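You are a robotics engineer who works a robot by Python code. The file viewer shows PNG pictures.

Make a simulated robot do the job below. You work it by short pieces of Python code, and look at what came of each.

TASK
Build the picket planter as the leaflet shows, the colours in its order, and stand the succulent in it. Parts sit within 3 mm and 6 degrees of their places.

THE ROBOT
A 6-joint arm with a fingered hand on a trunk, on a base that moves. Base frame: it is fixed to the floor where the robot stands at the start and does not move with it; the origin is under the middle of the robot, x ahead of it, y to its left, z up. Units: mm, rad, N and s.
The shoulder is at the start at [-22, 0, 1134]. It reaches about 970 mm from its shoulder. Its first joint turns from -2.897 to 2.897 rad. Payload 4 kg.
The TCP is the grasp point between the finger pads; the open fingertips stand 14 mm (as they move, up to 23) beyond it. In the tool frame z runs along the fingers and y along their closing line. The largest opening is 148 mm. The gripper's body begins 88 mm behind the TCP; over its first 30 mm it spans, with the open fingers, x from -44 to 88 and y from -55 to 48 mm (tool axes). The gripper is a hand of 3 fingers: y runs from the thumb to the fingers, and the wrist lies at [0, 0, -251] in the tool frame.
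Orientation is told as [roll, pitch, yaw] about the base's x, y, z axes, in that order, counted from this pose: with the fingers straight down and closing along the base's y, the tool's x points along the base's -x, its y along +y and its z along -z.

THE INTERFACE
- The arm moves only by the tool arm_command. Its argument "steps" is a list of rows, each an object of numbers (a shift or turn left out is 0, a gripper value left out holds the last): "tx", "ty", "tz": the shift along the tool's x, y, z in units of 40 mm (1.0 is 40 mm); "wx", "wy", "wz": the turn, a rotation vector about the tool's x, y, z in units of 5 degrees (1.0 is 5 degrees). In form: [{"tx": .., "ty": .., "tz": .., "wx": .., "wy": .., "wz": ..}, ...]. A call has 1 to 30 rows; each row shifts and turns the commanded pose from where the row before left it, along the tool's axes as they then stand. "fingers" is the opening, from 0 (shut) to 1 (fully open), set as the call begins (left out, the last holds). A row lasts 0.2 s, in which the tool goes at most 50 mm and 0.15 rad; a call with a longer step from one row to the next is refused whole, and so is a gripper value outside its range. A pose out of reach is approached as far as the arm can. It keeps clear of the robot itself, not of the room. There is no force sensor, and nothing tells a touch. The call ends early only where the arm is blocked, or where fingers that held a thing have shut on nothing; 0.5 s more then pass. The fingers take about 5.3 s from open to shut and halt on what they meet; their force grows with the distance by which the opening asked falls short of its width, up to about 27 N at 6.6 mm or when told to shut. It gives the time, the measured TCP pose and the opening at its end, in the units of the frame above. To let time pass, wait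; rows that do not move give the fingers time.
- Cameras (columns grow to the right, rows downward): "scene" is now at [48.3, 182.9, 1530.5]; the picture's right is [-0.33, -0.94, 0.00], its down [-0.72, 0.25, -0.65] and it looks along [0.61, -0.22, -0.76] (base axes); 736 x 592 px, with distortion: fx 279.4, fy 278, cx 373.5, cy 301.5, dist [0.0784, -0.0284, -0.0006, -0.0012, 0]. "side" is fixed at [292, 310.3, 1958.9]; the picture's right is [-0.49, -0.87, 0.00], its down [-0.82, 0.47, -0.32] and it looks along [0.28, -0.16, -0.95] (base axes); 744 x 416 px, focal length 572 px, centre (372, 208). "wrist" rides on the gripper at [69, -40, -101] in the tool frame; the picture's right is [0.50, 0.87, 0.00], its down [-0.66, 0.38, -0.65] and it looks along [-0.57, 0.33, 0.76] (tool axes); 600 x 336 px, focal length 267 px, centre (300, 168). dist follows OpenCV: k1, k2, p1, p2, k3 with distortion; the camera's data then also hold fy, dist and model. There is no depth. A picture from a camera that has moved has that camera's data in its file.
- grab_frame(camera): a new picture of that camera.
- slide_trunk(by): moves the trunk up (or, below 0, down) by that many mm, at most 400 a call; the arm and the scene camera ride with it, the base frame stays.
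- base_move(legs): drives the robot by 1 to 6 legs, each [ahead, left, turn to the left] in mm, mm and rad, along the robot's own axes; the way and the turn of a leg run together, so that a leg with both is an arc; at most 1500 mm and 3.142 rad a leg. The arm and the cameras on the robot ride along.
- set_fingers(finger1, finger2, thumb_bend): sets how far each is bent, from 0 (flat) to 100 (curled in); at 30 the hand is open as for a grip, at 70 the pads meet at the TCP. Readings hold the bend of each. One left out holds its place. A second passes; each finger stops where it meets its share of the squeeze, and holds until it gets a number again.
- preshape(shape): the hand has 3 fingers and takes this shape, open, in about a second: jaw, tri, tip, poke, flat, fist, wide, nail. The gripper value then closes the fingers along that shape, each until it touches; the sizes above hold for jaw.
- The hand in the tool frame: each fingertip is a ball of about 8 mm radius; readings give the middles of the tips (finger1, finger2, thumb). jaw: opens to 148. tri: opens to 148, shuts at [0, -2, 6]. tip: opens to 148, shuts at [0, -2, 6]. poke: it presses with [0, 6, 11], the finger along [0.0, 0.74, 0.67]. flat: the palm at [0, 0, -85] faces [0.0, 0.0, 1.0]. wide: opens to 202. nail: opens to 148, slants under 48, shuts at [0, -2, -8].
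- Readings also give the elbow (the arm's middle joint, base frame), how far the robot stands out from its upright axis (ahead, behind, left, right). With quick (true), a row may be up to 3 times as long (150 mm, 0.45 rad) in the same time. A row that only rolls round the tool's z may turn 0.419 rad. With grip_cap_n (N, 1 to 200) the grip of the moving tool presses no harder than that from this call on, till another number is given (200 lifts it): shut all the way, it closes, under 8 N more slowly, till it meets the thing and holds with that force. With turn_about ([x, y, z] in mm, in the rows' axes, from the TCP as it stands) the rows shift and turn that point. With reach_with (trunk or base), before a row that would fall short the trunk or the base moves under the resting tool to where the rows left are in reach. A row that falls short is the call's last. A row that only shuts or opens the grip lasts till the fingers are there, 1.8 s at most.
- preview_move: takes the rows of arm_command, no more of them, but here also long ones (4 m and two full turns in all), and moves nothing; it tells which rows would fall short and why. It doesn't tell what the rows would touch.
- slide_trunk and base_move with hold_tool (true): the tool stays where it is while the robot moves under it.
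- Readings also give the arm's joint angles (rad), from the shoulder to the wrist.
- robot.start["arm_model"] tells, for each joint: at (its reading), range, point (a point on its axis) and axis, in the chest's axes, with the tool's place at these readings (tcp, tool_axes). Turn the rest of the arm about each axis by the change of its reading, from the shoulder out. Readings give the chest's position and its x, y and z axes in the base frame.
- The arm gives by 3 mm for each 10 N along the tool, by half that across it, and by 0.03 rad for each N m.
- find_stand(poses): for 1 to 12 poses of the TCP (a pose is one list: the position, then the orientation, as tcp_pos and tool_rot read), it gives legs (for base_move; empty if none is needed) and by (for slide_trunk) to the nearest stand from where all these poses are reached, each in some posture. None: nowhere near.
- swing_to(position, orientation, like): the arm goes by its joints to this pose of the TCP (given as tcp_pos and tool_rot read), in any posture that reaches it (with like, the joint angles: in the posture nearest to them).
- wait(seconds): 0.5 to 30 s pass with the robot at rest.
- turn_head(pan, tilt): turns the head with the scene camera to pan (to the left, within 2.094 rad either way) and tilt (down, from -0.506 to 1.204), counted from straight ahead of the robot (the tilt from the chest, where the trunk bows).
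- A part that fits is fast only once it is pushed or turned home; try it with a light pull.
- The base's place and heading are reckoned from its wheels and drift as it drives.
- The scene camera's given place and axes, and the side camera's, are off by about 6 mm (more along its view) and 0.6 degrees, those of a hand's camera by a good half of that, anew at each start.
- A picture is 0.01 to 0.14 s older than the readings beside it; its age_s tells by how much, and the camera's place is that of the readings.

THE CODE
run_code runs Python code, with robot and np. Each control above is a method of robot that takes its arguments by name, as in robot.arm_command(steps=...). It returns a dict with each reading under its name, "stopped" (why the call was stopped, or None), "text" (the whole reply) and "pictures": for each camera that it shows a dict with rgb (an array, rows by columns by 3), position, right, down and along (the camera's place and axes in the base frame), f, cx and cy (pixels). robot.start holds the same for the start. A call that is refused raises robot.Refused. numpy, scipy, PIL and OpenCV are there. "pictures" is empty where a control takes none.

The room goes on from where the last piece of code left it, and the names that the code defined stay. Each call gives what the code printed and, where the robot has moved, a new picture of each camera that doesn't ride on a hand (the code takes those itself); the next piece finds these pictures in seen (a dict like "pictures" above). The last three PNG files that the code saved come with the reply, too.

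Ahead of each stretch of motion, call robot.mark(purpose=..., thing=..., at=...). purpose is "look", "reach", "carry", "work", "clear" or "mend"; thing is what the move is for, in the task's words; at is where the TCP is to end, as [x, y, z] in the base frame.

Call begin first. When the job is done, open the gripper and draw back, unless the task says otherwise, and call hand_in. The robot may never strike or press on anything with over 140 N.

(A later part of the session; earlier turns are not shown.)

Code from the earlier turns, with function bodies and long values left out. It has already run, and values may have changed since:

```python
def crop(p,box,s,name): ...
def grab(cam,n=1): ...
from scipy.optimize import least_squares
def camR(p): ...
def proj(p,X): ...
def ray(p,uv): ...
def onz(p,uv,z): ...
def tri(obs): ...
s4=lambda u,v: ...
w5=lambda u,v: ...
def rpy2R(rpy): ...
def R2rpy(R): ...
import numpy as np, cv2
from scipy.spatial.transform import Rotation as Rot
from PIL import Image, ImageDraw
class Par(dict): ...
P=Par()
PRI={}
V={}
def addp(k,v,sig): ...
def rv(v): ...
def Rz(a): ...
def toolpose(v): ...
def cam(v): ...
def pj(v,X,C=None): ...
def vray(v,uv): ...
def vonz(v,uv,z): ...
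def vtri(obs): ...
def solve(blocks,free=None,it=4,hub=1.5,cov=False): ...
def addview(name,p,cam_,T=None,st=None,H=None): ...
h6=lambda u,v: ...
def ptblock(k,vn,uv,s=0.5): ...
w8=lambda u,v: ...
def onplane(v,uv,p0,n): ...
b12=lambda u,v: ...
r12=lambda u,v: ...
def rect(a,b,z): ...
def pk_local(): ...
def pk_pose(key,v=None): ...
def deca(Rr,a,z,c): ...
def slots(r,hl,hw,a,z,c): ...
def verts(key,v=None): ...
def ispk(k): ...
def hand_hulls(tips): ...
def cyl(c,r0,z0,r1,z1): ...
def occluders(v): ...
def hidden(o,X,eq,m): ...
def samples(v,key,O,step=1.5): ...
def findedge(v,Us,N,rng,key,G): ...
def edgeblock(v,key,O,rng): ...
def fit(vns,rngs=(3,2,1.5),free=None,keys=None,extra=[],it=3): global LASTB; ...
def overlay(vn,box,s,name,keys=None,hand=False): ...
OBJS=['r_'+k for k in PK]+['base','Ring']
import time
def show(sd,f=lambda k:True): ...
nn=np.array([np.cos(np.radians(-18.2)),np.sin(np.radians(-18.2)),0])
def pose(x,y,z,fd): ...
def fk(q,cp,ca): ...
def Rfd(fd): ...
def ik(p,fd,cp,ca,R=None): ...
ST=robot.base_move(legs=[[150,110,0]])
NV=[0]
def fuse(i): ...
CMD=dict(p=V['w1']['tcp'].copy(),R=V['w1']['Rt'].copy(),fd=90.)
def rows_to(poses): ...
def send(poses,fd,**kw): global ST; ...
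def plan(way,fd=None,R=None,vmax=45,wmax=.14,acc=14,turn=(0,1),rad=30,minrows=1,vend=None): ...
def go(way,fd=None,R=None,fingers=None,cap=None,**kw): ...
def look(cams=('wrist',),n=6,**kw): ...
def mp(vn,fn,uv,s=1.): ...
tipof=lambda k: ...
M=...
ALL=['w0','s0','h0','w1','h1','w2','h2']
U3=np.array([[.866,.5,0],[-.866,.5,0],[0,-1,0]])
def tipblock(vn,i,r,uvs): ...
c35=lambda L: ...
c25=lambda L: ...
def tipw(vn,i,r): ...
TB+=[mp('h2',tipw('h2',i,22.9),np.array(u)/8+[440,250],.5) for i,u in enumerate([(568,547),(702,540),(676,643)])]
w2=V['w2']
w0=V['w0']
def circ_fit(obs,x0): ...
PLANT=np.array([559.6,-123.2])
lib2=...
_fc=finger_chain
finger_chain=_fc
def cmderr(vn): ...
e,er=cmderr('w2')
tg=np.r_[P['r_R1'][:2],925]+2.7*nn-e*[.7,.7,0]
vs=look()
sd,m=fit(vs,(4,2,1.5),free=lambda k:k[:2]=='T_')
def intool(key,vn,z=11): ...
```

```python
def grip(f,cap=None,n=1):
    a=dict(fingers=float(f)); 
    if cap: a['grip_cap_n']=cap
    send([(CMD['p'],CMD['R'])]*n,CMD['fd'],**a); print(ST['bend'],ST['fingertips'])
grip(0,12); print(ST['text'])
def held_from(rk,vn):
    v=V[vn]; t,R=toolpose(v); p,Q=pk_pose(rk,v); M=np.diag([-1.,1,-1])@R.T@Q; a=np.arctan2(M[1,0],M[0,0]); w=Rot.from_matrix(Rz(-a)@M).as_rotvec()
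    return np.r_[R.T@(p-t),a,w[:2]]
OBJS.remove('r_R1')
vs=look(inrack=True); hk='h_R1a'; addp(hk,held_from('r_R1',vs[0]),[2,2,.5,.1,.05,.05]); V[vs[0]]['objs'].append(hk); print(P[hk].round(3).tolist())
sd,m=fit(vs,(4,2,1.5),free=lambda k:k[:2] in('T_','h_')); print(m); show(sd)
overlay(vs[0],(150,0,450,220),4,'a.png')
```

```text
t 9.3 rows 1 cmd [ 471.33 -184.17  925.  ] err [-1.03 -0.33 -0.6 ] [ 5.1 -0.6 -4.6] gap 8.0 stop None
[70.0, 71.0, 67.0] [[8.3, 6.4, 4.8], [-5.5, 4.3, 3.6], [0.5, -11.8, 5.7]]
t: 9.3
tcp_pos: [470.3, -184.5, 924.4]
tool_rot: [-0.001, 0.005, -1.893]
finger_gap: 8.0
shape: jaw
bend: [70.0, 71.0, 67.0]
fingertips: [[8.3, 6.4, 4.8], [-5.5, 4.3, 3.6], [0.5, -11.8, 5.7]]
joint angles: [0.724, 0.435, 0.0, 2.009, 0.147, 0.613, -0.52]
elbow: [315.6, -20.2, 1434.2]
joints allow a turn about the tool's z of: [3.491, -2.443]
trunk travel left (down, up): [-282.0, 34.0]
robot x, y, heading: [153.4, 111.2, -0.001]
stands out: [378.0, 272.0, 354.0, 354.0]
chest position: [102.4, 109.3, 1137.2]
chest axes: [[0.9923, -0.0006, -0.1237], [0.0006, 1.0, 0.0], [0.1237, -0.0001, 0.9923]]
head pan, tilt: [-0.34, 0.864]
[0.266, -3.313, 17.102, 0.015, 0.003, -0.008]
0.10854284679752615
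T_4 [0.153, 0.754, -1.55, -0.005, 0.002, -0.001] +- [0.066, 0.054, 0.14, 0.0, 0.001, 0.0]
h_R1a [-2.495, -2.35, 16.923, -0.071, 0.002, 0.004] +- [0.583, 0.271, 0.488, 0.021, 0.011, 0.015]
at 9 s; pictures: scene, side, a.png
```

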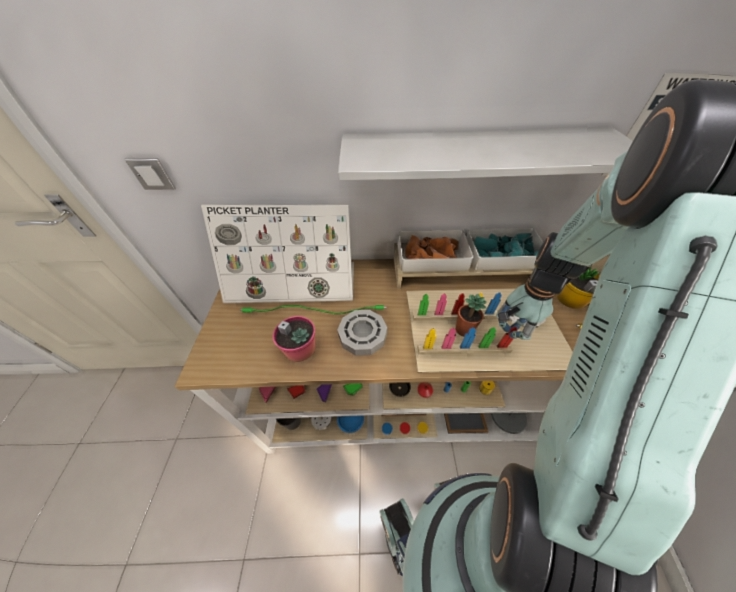

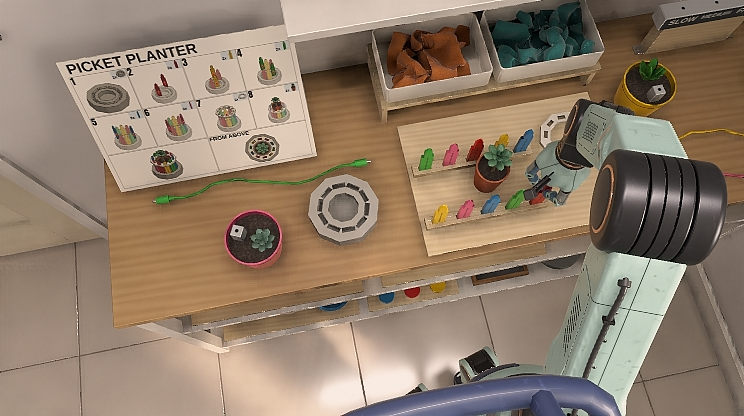

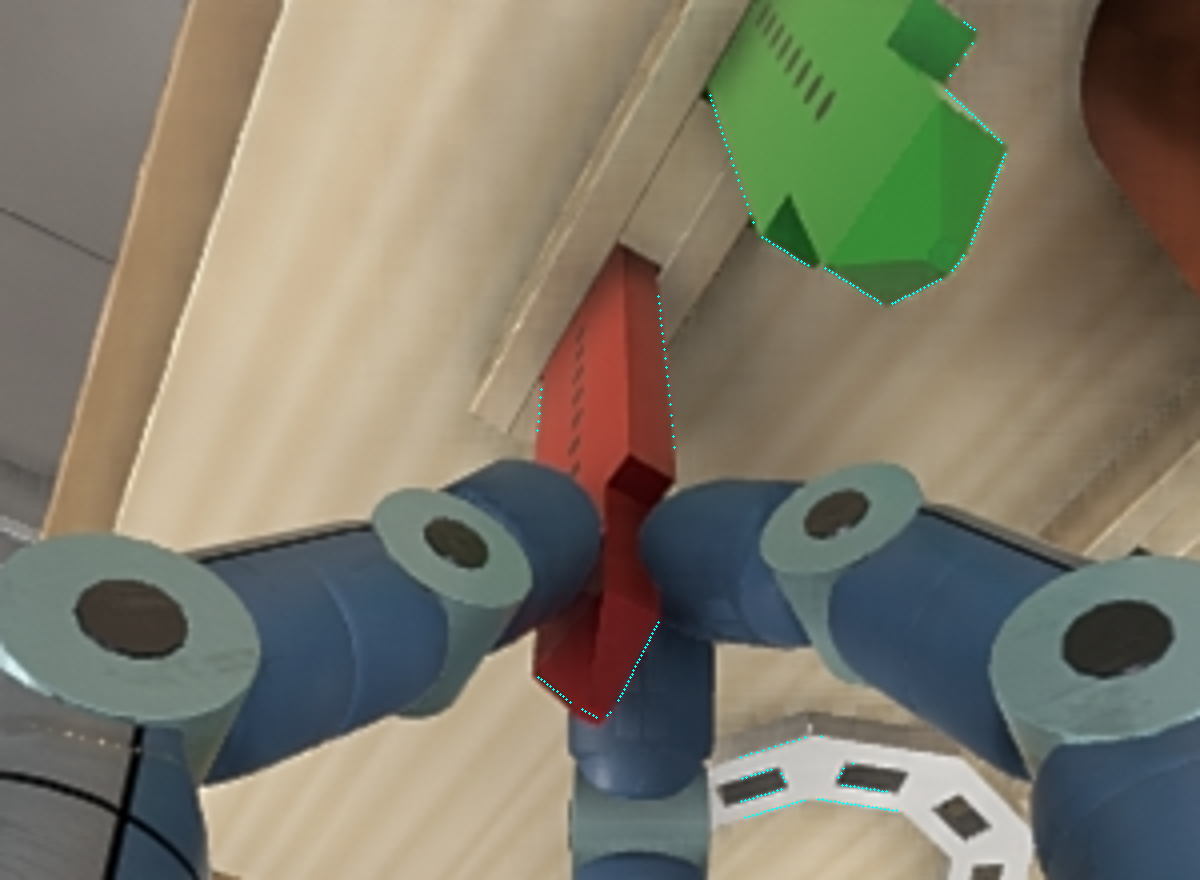

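```python
lib2=lib2.replace("""for i in range(len(hv))]
    else:""","""for i in range(len(hv))]
        if mmpp<.9:
            for n,rings in enumerate([(20,0,4),(8,12,16)]):
                cen=X[PK_PARTS[n]].mean(0); F=[[a+i,a+(i+1)%4,b+(i+1)%4,b+i] for a,b in zip(rings,rings[1:]) for i in range(4)]+[[rings[-1]+i for i in range(4)]]; cnt={}
                for f in F:
                    nf=np.cross(X[f[1]]-X[f[0]],X[f[2]]-X[f[1]]); nf*=np.sign(nf@(X[f[0]]-cen))/np.linalg.norm(nf); w=o-X[f[0]]
                    if nf@w/np.linalg.norm(w)>.1:
                        for i in range(4): e=tuple(sorted((f[i],f[(i+1)%4]))); cnt[e]=cnt.get(e,0)+1
                E+=[(a,b,n+10) for (a,b),c in cnt.items() if c==2 and b<20]
    else:""").replace("ok&=~((G==n)&","ok&=~((G%10==n)&((G!=11))&").replace("        if ispk(key):\n            c=np.array(COL","        if G[n]>=10: pass\n        elif ispk(key):\n            c=np.array(COL").replace("(2.5+(mmpp*2","(1.5+(mmpp*2")
exec(lib2); finger_chain=_fc
PRI[hk][1][:]=[3,3,3,.15,.1,.1]
ALL+=['w3','w4']; V['w4']['T']='3'; V['w4']['tcp']=V['w3']['tcp']; V['w4']['Rt']=V['w3']['Rt']; V['w4']['T']='4'
sd,m=fit(ALL,(3,2,1.5),extra=TB); print(m); show(sd,lambda k:k in('c_wrist','rt','zb','zs_rack','r_R1','base','Dp','T_3','T_4','Ring',hk,'e_wrist'))
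print(held_from('r_R1','w4').round(3).tolist())
overlay('w4',(220,40,400,220),7,'a.png')
im=Image.open('a.png');D=ImageDraw.Draw(im);v=V['w4'];t,R=toolpose(v)
for tp in v['tips']:
    c=t+R@tp;u=(pj(v,c)[0]-[220,40])*7; r=8*v['f']/np.linalg.norm(c-cam(v)[0])*7; D.ellipse([u[0]-r,u[1]-r,u[0]+r,u[1]+r],outline=(255,255,0))
im.save('a.png')
```

```text
0.08794031087128946
Dp [12.393, 3.481, 7.39, 20.979, 32.082, 1.01, 1.275] +- [0.055, 0.021, 0.04, 0.145, 0.19, 0.046, 0.032]
Ring [557.997, -334.45, 836.231, -0.321, 0.0, 0.0] +- [0.619, 0.846, 0.979, 0.003, 0.0, 0.0]
T_3 [0.04, 0.521, -0.123, -0.001, 0.001, -0.0] +- [0.273, 0.271, 0.305, 0.001, 0.001, 0.001]
T_4 [-0.135, 0.483, -0.223, -0.001, 0.0, 0.0] +- [0.274, 0.271, 0.31, 0.001, 0.001, 0.001]
base [651.67, 169.883, -0.292] +- [1.052, 0.87, 0.003]
c_wrist [-6.632, 0.217, 4.408, -0.006, -0.001, -0.003, -0.002] +- [0.315, 0.283, 0.507, 0.001, 0.002, 0.002, 0.002]
e_wrist [-0.083, 0.038] +- [0.029, 0.042]
h_R1a [-0.955, -3.452, 13.986, -0.067, 0.014, -0.009] +- [0.435, 0.292, 0.842, 0.006, 0.005, 0.008]
r_R1 [468.42, -183.667, -0.028, -1.896, -0.0, 0.0] +- [0.319, 0.444, 0.094, 0.004, 0.002, 0.002]
rt [8.391] +- [0.152]
zb [853.533] +- [1.057]
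zs_rack [907.81] +- [0.817]
[-0.684, -2.831, 16.552, -0.003, 0.001, -0.003]
at 9 s; pictures: a.png
```

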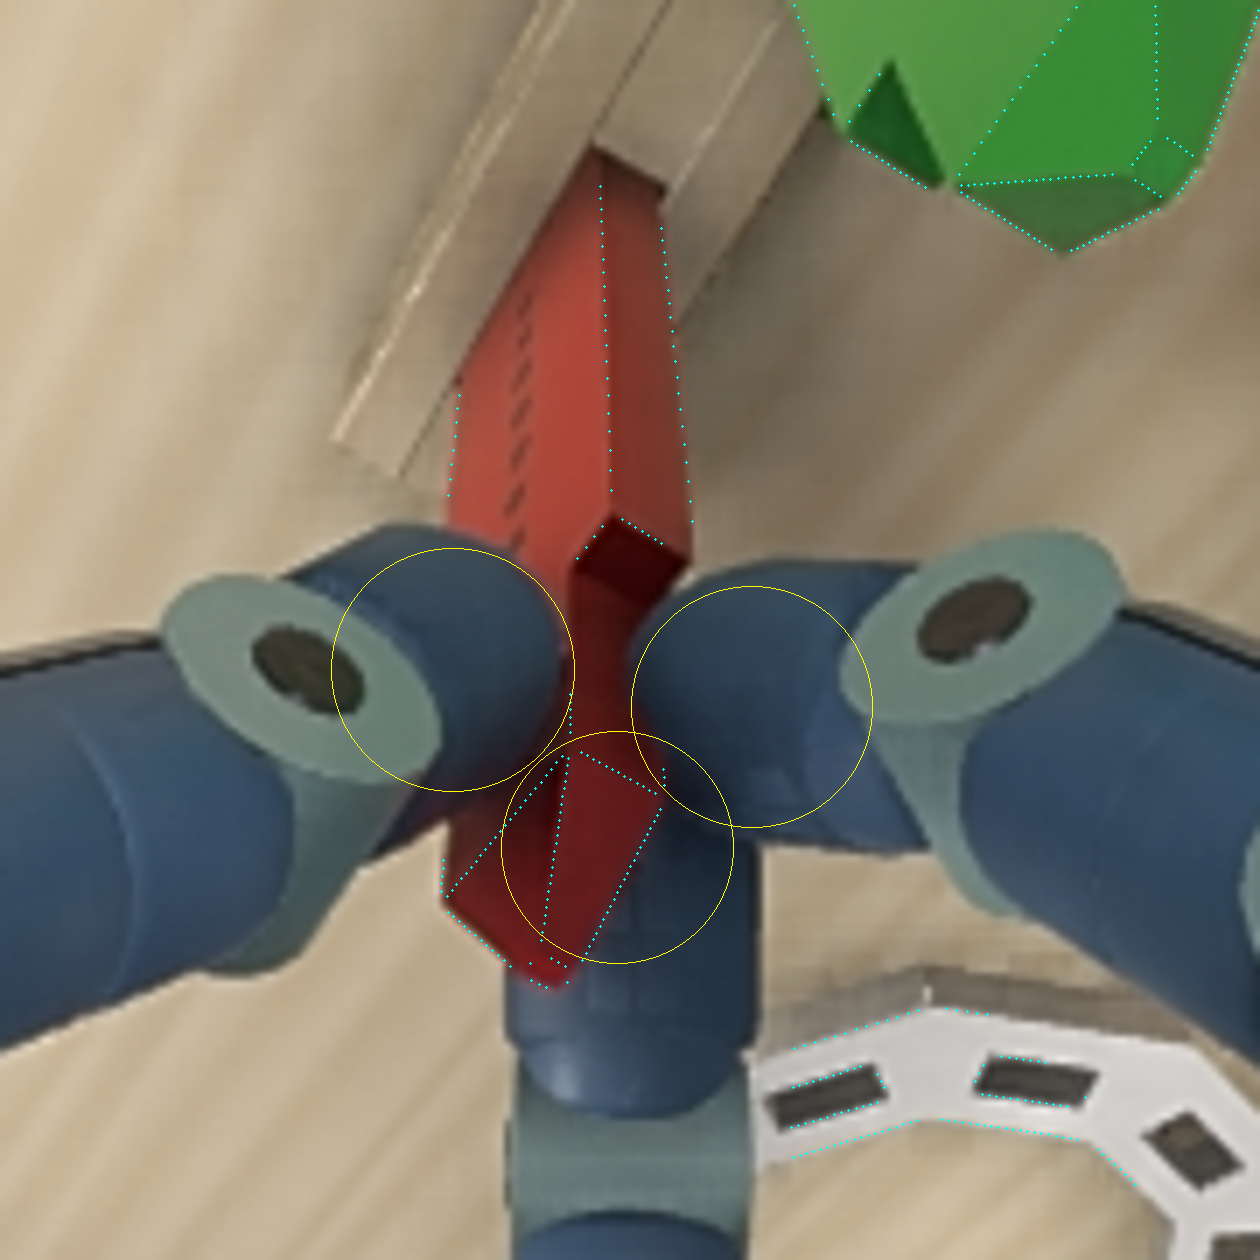

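```python
def slot(k,key='base'):
    q=P[key]; a=q[2]+np.radians(36*k); return np.r_[q[:2]+P['Rs'][0]*np.array([np.cos(a),np.sin(a)]),P['zb'][0]],np.degrees(a)
robot.mark(purpose='carry',thing='red picket',at=[*slot(0)[0][:2],925])
go([CMD['p']+[0,0,45]],vmax=20,acc=8)
hk0=hk
vs=look(('wrist','scene','side')); hk='h_R1b'; addp(hk,P[hk0],[3,3,3,.2,.1,.1]); print(ST['bend'],ST['fingertips'])
for n in vs: V[n]['objs'].append(hk)
sd,m=fit(vs,(4,3,2,1.5),free=lambda k:k[:2] in('T_','h_','H_')); print(m); show(sd)
overlay(vs[0],(220,40,400,220),7,'a.png');overlay(vs[1],(460,280,560,370),10,'b.png')
```

```text
t 10.6 rows 5 cmd [ 471.33 -184.17  970.  ] err [-0.03  0.47 -0.8 ] [ 2.5 -1.9 -4.6] gap 7.9 stop None
[70.0, 71.0, 67.0] [[7.9, 3.9, 5.0], [-5.5, 4.3, 3.6], [0.0, -12.4, 5.7]]
0.09202481593688003
H_5 [-0.057, 0.004, 0.142, 0.0, 0.0, 0.001] +- [0.803, 0.869, 0.709, 0.001, 0.001, 0.001]
T_5 [0.003, -0.271, -1.407, -0.0, -0.0, -0.001] +- [0.05, 0.051, 0.18, 0.0, 0.001, 0.0]
h_R1b [-1.453, -3.397, 15.37, -0.096, 0.036, 0.021] +- [0.253, 0.147, 0.428, 0.005, 0.002, 0.003]
at 11 s; pictures: scene, side, a.png, b.png
```

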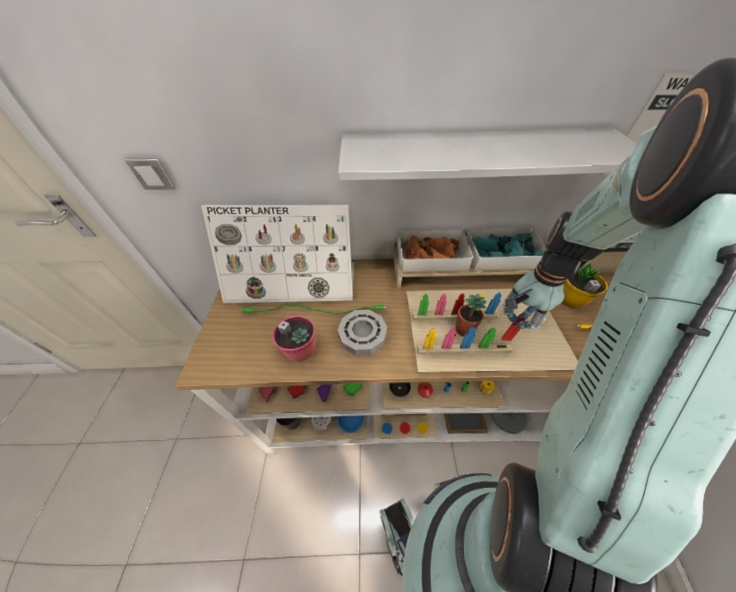

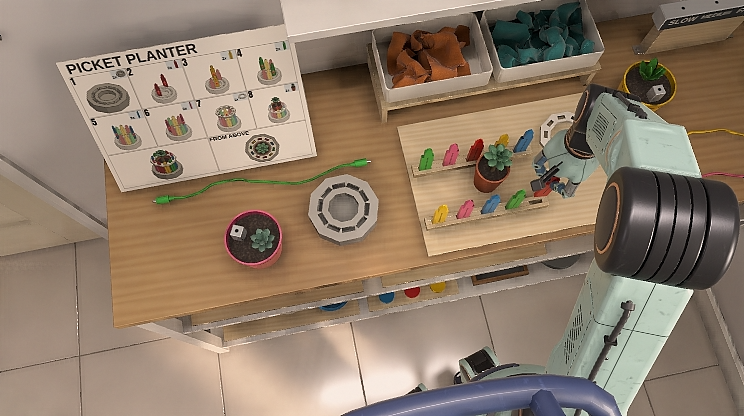

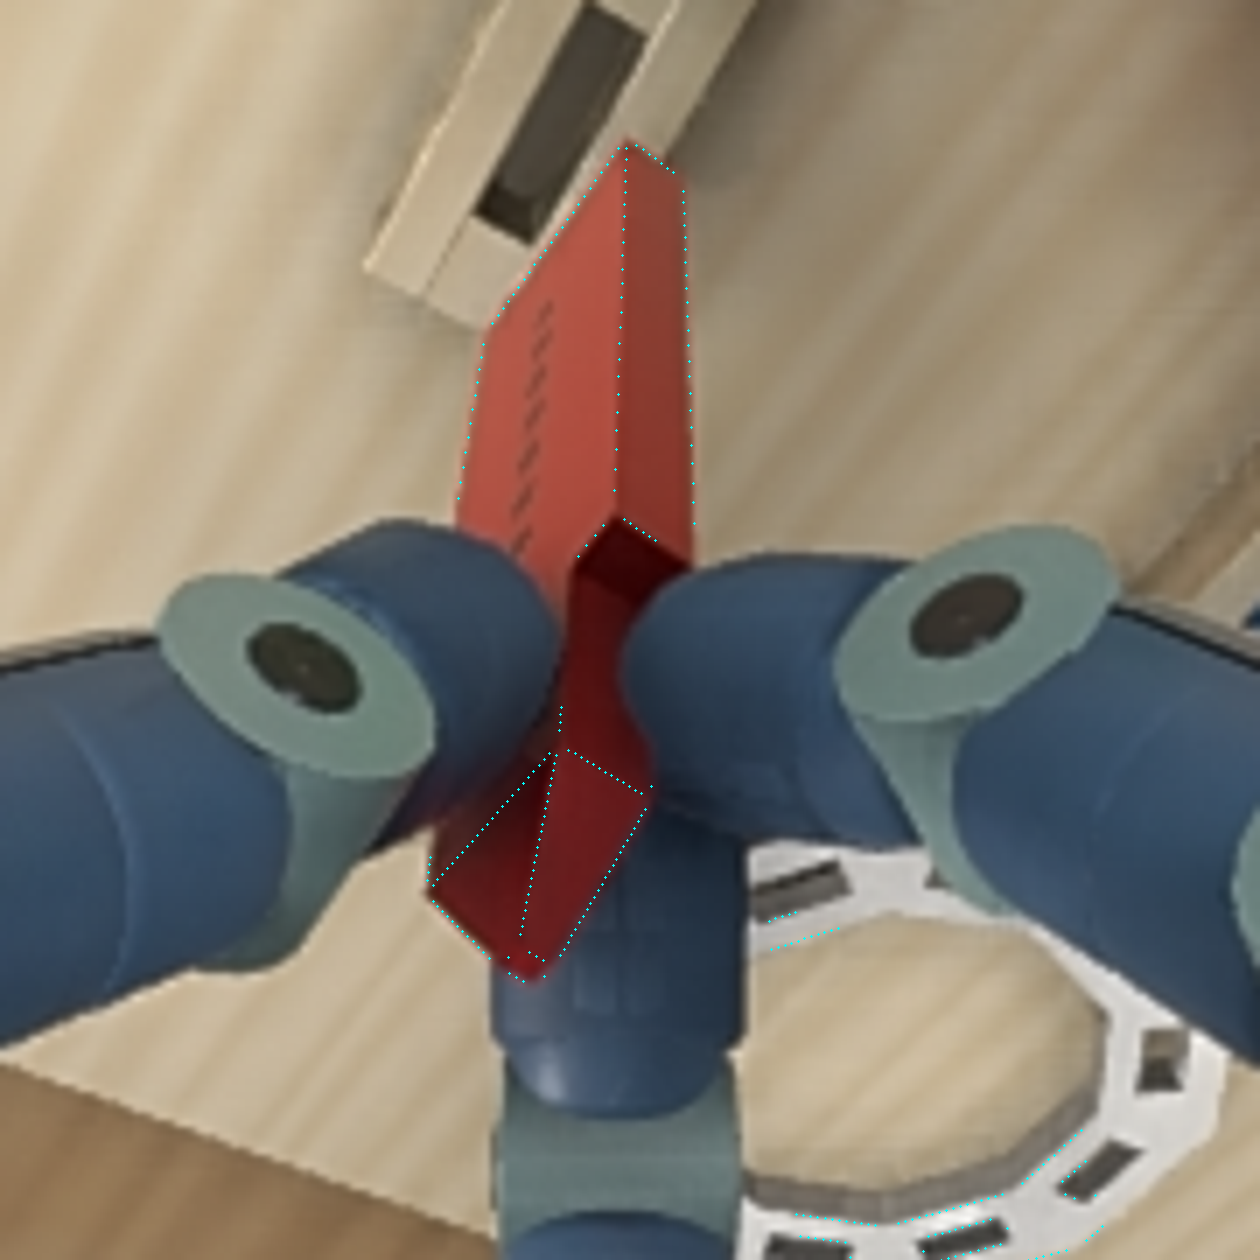

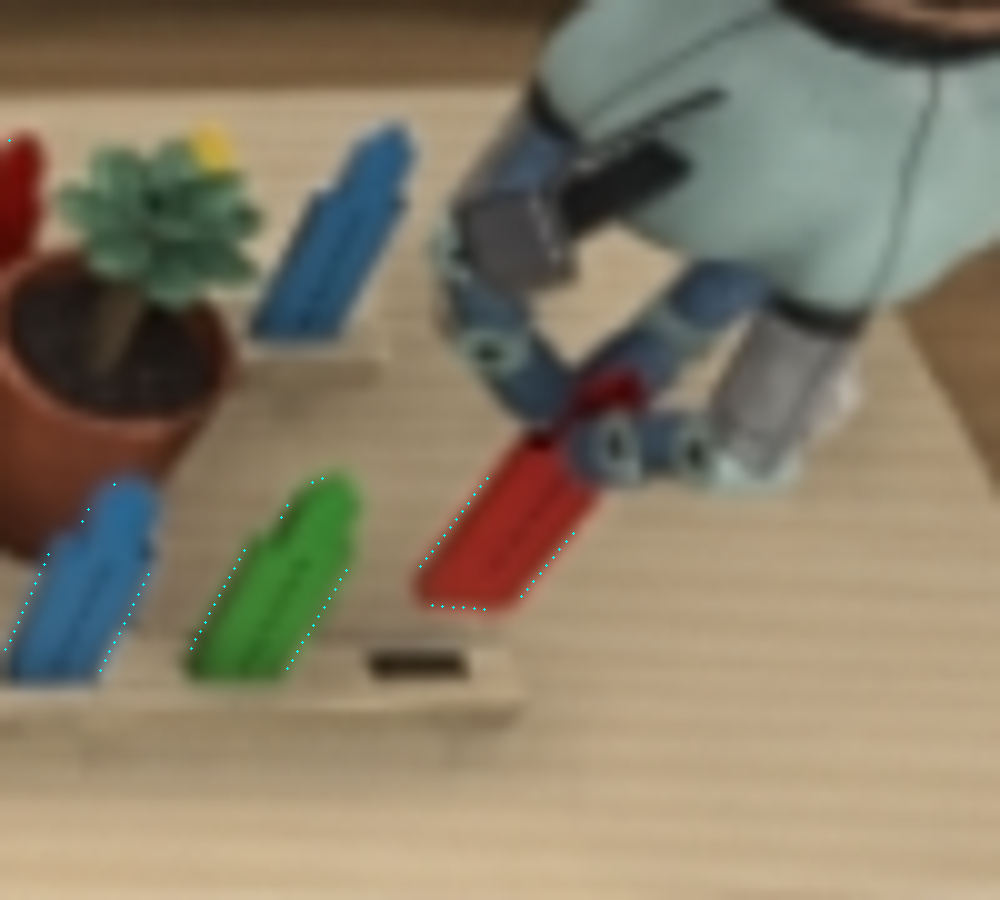

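```python
DD=np.diag([-1.,1,-1])
def place_pose(hk,k,h,flip=0,key=None):
    c,th=slot(k,key or BASE); q=P[hk]; M=DD@Rz(q[3])@rv([q[4],q[5],0]); R=Rz(np.radians(th-90+180*flip))@M.T
    foot=q[:3]+M@[0,0,-P['Df'][0]]; return c+[0,0,h]-R@foot,R
def fd_of(R,near): 
    a=np.degrees(np.arctan2(R[1,1],R[0,1])); return a+360*round((near-a)/360)
BASE='base'; ALL+=vs[:2]
p,R=place_pose(hk,1,14); print(p,fd_of(R,19))
go([[*CMD['p'][:2],1080],[*p[:2],1070],p],fd=fd_of(R,19),R=R,rad=45,turn=(.1,.85))
def look_held(name,cams=('wrist','scene','side'),sig=(1.5,1.5,1.5,.1,.05,.05),**kw):
    global hk
    vs=look(cams,**kw); k='h_'+name+'_'+str(NV[0]); addp(k,P[hk],sig); hk=k
    for n in vs: V[n]['objs'].append(hk)
    return vs
vs=look_held('R1')
sd,m=fit(vs,(5,3,2,1.5),free=lambda k:k[:2] in('T_','h_','H_') or k=='base'); print(m); show(sd)
overlay(vs[0],(150,0,450,220),4.5,'a.png');overlay(vs[1],(320,270,420,360),10,'b.png');overlay(vs[2],(290,140,420,250),8,'c.png')
```

```text
[699.91 188.99 960.91] 24.801740730767122
t 14.5 rows 17 cmd [699.91 188.99 960.91] err [-0.91  1.91 -0.41] [-2.2 -1.8  1.3] gap 8.4 stop None
0.16942133073430646
H_6 [-0.234, 0.205, 0.379, 0.0, 0.0, 0.002] +- [0.837, 0.862, 0.813, 0.001, 0.001, 0.001]
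T_6 [0.098, -1.336, -1.072, 0.0, -0.006, 0.004] +- [0.166, 0.191, 0.145, 0.001, 0.001, 0.001]
base [651.554, 169.901, -0.288] +- [0.145, 0.13, 0.002]
h_R1_6 [-1.406, -3.992, 15.266, -0.123, 0.048, 0.045] +- [0.249, 0.142, 0.413, 0.004, 0.001, 0.002]
at 14 s; pictures: scene, side, a.png, b.png, c.png
```

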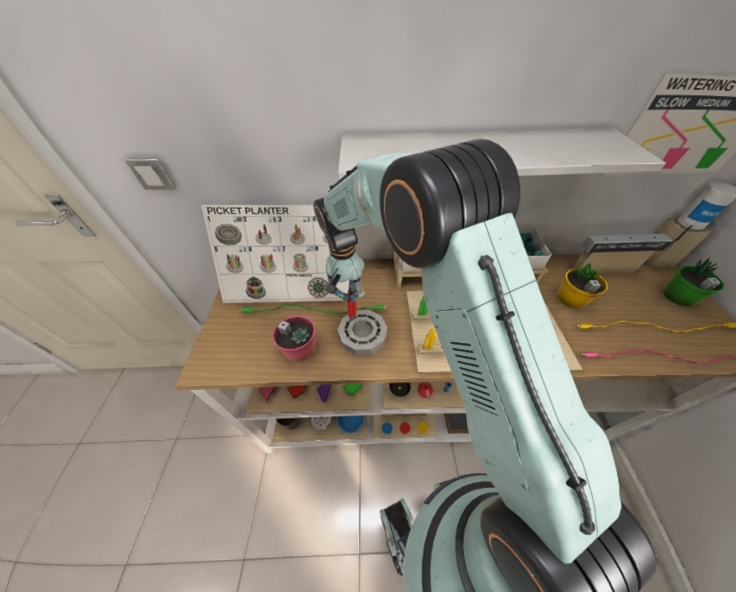

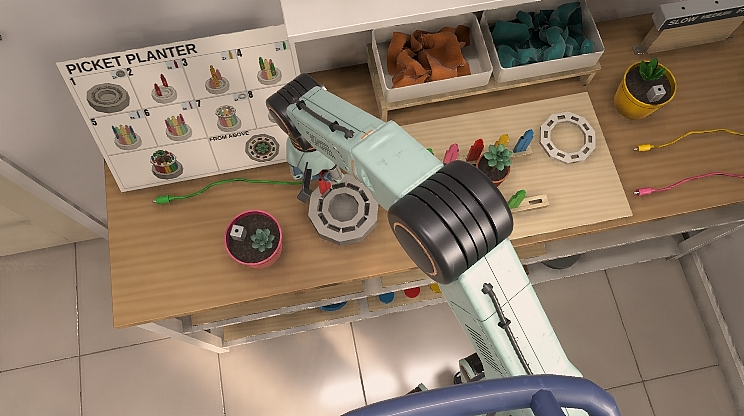

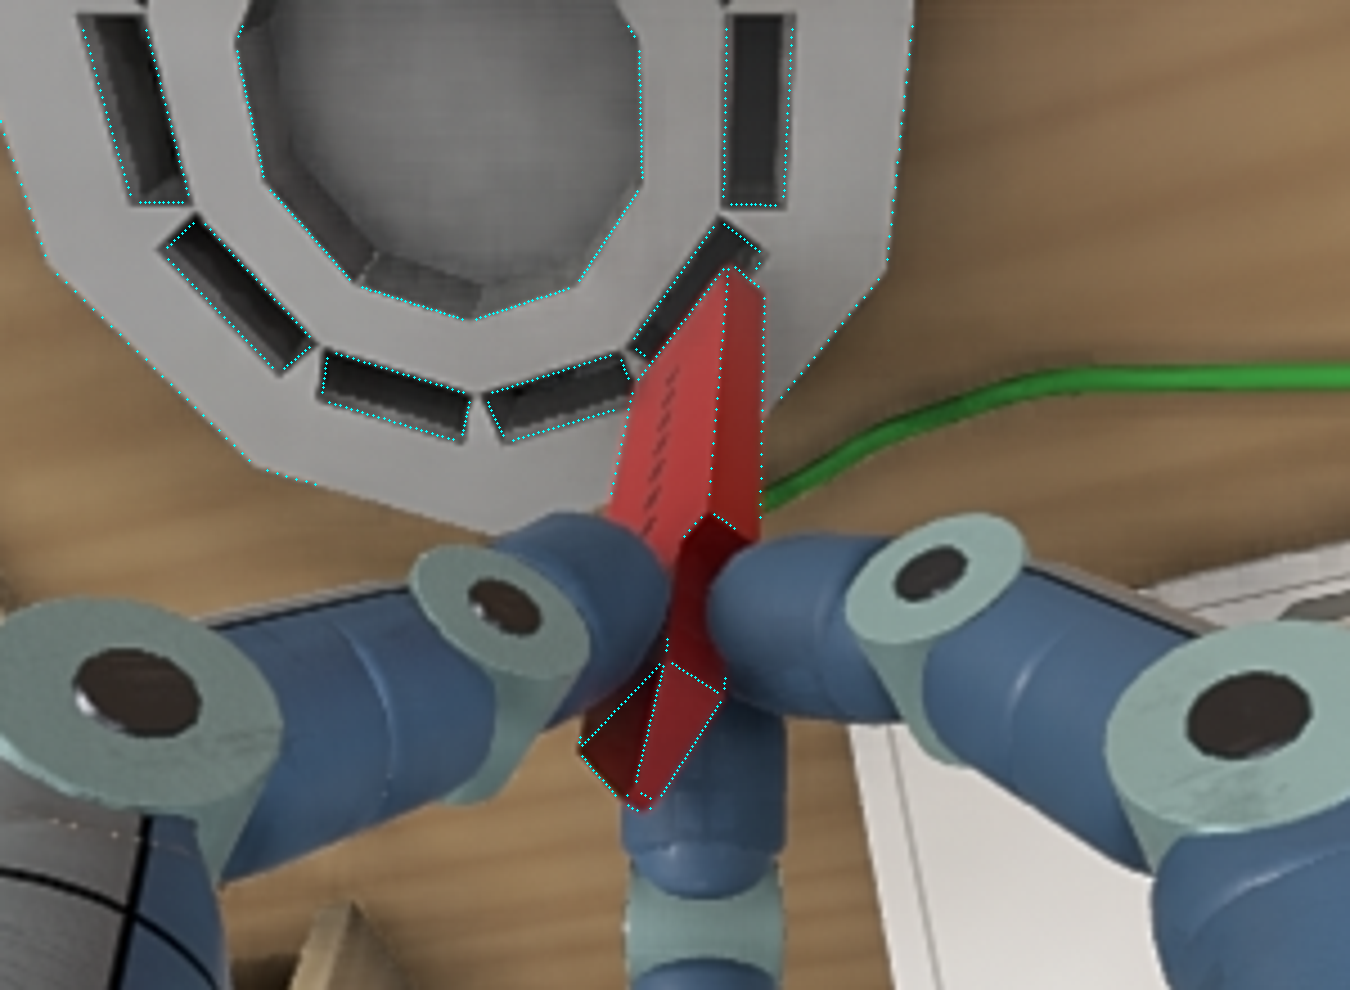

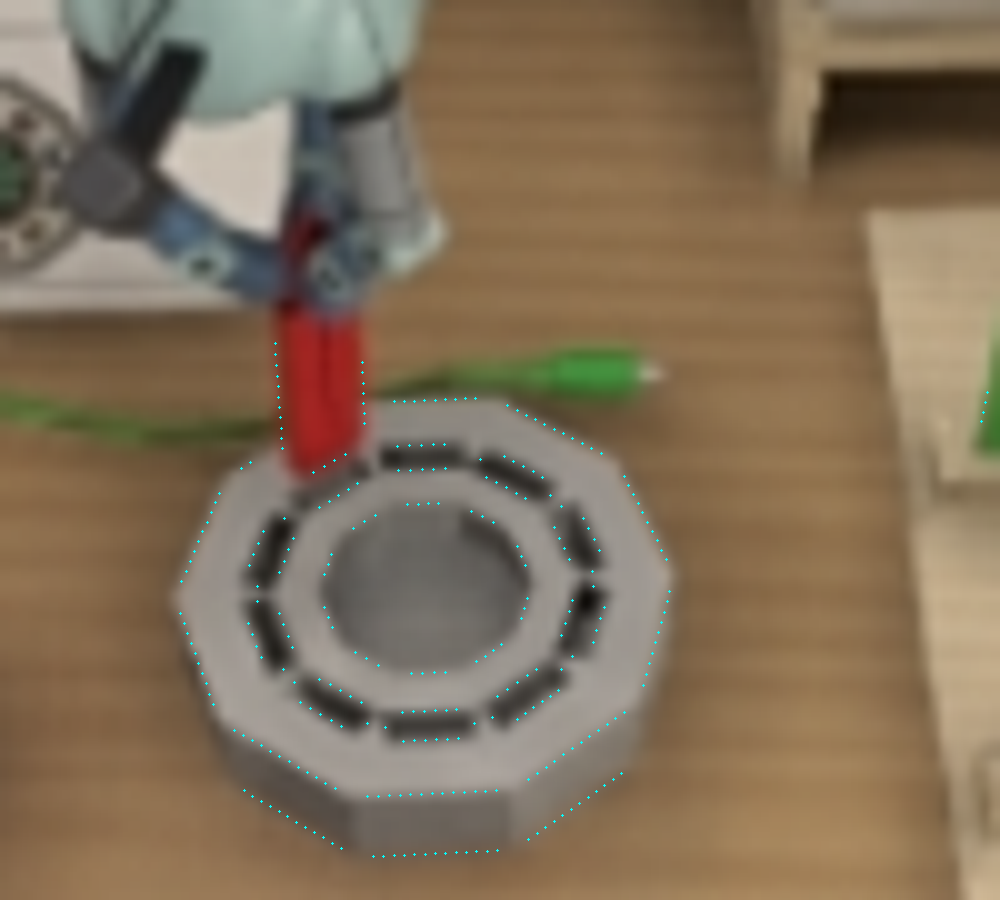

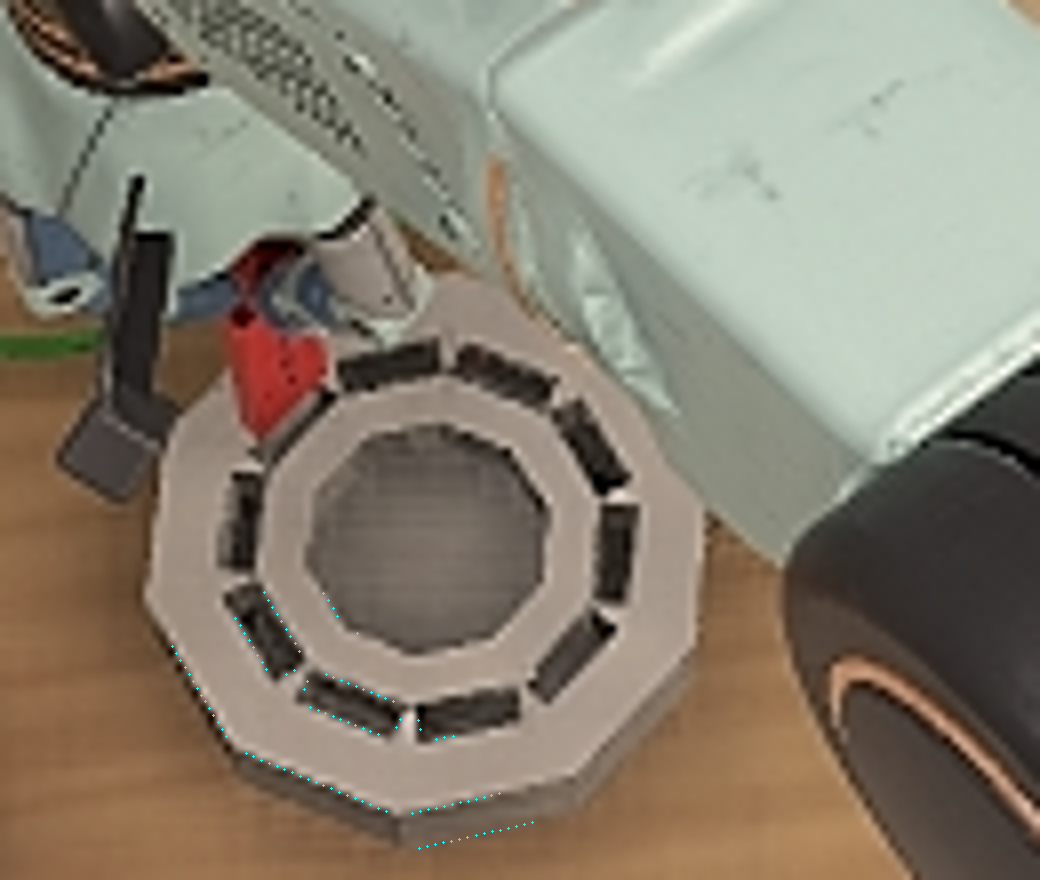

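```python
ALL+=vs[:2]
t=time.time(); sd,m=fit(ALL,(2,1.5,1.5),extra=TB); print(m,time.time()-t); show(sd,lambda k:k in('c_wrist','zb','zs_rack','base','Dp','Df','Db','Dr','Rs','T_6','Ring',hk,'e_wrist'))
def rel(hk,vn,k):
    p,Q=pk_pose(hk,V[vn]); c,th=slot(k,BASE); S=Rz(np.radians(th-90)); f=S.T@(p+Q@[0,0,-P['Df'][0]]-c); M=S.T@Q
    if M[0,0]<0: M=M@Rz(np.pi)
    return f,np.degrees(Rot.from_matrix(M).as_rotvec())
print(rel(hk,vs[0],1),cmderr(vs[0]))
overlay(vs[0],(150,0,450,220),4.5,'a.png'); crop(V[vs[0]],(400,60,600,336),4,'b.png')
```

```text
0.09250772876101915 5.1452226638793945
Db [73.642, 32.131, 13.557, 5.346, 33.765] +- [0.119, 0.063, 0.053, 0.035, 0.197]
Df [81.2, 3.0, 1.0, 1.0] +- [1.161, 0.0, 0.0, 0.0]
Dp [12.397, 3.49, 7.394, 20.889, 31.965, 1.0, 1.296] +- [0.038, 0.015, 0.029, 0.101, 0.131, 0.038, 0.025]
Dr [62.036, 40.23, 8.539, 4.211, 6.0] +- [0.118, 0.093, 0.086, 0.06, 0.0]
Ring [558.596, -333.991, 836.832, -0.319, 0.0, 0.0] +- [0.444, 0.539, 0.71, 0.002, 0.0, 0.0]
Rs [48.132] +- [0.075]
T_6 [0.231, -0.459, -0.959, 0.0, -0.0, 0.002] +- [0.44, 0.444, 0.316, 0.001, 0.002, 0.001]
base [651.045, 170.971, -0.289] +- [0.512, 0.423, 0.002]
c_wrist [-6.678, -0.078, 4.562, -0.005, -0.004, -0.001, -0.003] +- [0.279, 0.25, 0.472, 0.001, 0.001, 0.001, 0.001]
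e_wrist [-0.072, 0.2] +- [0.024, 0.028]
h_R1_6 [-1.319, -4.022, 14.785, -0.121, 0.056, 0.035] +- [0.333, 0.237, 0.621, 0.005, 0.003, 0.005]
zb [854.163] +- [0.609]
zs_rack [908.112] +- [0.564]
(array([ 0.43,  1.16, 10.54]), array([ 1.27,  0.61, -1.34])) (array([-0.21, -0.02, -0.44]), array([-0., -0.,  0.]))
at 14 s; pictures: a.png, b.png
```

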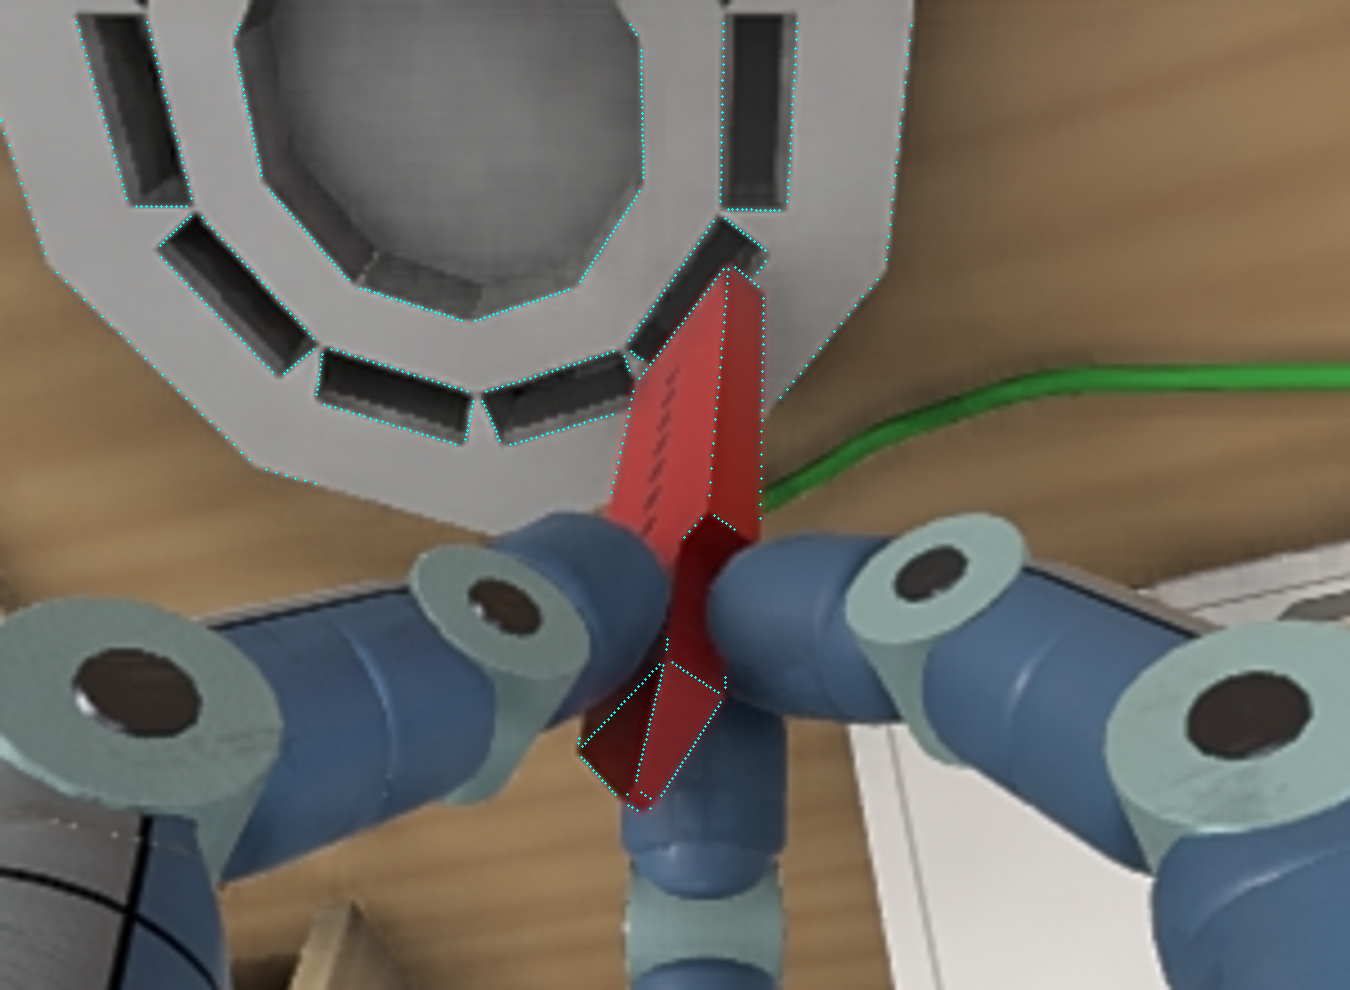

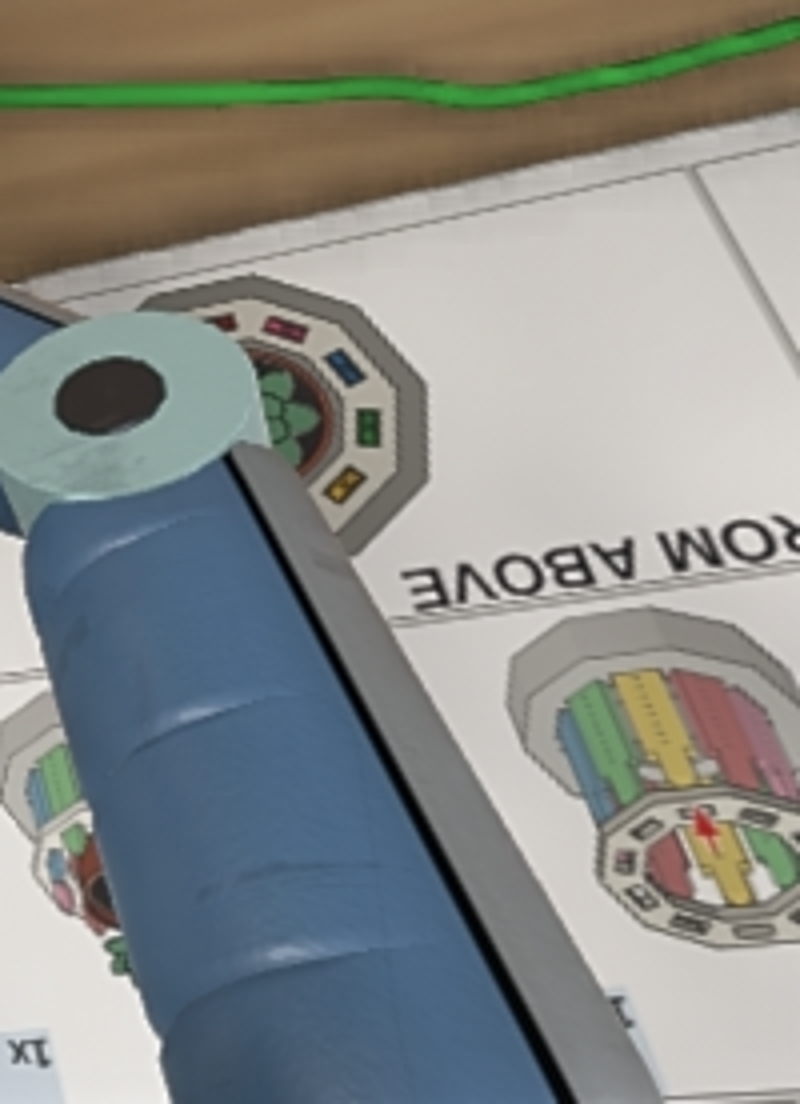

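```python
w=grab('wrist',16); crop(w,(0,0,600,336),2.5,'a.png'); crop(w,(500,200,600,320),10,'b.png')
for k in OBJS:
    if ispk(k): print(k,pj(V['w6'],pk_pose(k)[0]))
```

```text
r_G1 [[-272.57  102.88]]
r_B1 [[-231.7    82.15]]
r_P1 [[-184.58   58.34]]
r_Y1 [[-130.87   30.45]]
r_G2 [[ 57.42 185.22]]
r_P2 [[ 11.39 196.19]]
r_R2 [[-30.96 206.  ]]
r_Y2 [[-68.49 215.3 ]]
r_B2 [[-102.84  223.73]]
at 14 s; pictures: a.png, b.png
```

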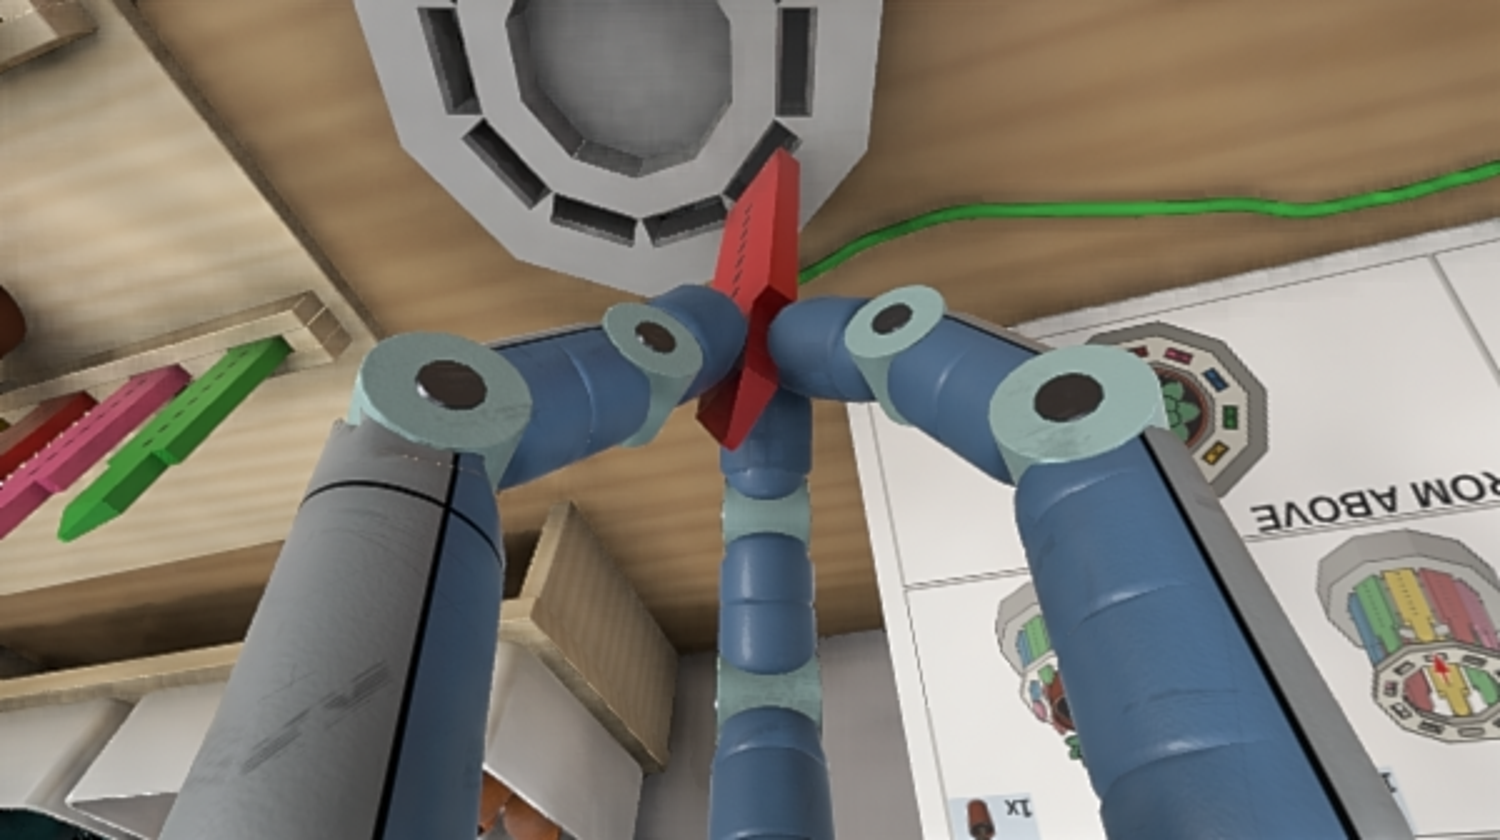

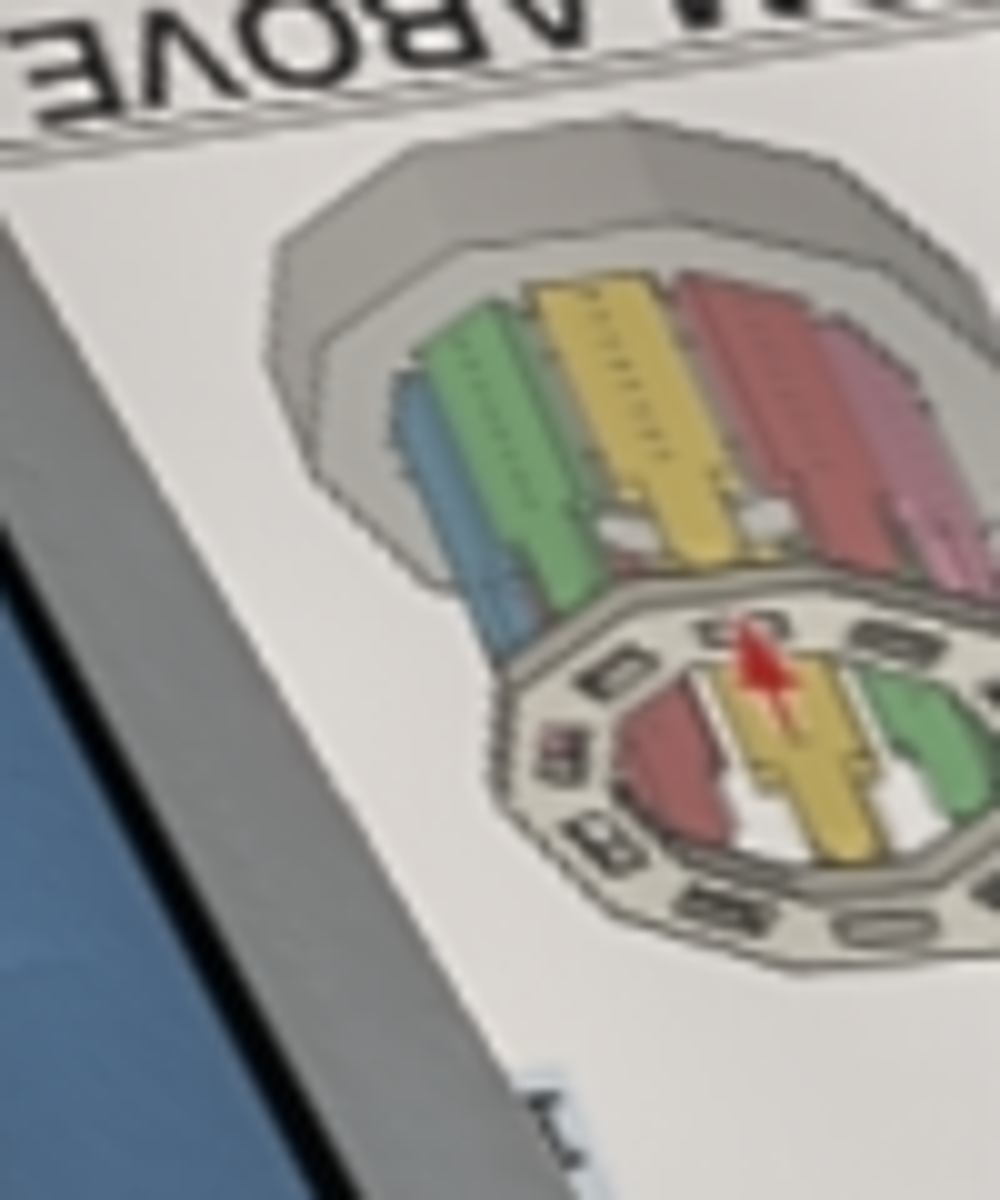

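```python
ims=np.mean([robot.grab_frame(camera='wrist')['pictures']['wrist']['rgb'].astype(float) for i in range(40)],0)
c=ims[222:296,545:600]; outs=[]
for ch,(lo,hi) in zip((0,1),((135,175),(135,180))):
    g=np.clip((c[...,ch]-lo)/(hi-lo),0,1)*255; outs.append(cv2.resize(g,None,fx=14,fy=14,interpolation=cv2.INTER_CUBIC))
Image.fromarray(np.clip(np.hstack(outs),0,255).astype(np.uint8)).save('a.png')
print(ims[264:278,584:598,1].round().astype(int)); print(ims[266:280,561:573,0].round().astype(int))
```

```text
[[152 116 101  93 107 117 116  92  83  82 116 180 197 197]
 [143 156 169 148 117  96  98  96  86  95 151 187 194 194]
 [137 116 115 138 178 183 152 126 112 145 181 197 195 194]
 [184 157 124 135 128 130 133 144 158 182 200 199 197 191]
 [164 182 134 142 152 149 140 134 127 118 142 171 194 166]
 [139 191 158 136 155 157 149 140 141 143 126 119 179 162]
 [128 166 179 132 145 157 154 146 152 157 147 103 127 162]
 [138 142 195 154 136 155 158 157 157 158 157 132 105 111]
 [153 126 170 175 133 147 157 158 157 158 158 153 125 100]
 [165 137 148 196 150 132 145 155 157 157 158 157 140 116]
 [165 150 124 174 163 106 111 137 155 158 158 158 152 128]
 [143 124 101 136 188 141 116 113 146 156 157 158 157 140]
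 [140 151 150 136 185 199 187 140 142 151 156 157 157 150]
 [145 131 131 130 170 213 221 191 162 149 153 156 157 157]]
[[ 98 143 149 115 114 176 191 165 134 133 144 170]
 [149 150 132 134 160 182 160 117 174 173 153 181]
 [135 129 143 176 178 157 125  99 160 205 159 173]
 [126 155 180 172 143 134 137 117 129 210 179 163]
 [172 177 159 129 131 143 150 139 112 174 200 156]
 [173 143 130 135 143 150 152 149 118 140 219 174]
 [155 131 137 141 141 148 152 152 134 112 184 193]
 [140 124 135 145 144 148 152 153 148 114 146 215]
 [148 118 124 143 150 151 152 154 151 127 112 191]
 [136 124 130 141 151 152 152 152 150 133  99 148]
 [124 127 137 136 147 152 152 152 149 130 101 123]
 [140 139 142 136 143 150 152 152 149 132 113 166]
 [102  95 127 139 138 149 151 152 149 139 137 180]
 [ 97  67 104 138 134 143 150 152 150 142 140 163]]
at 14 s; pictures: a.png
```

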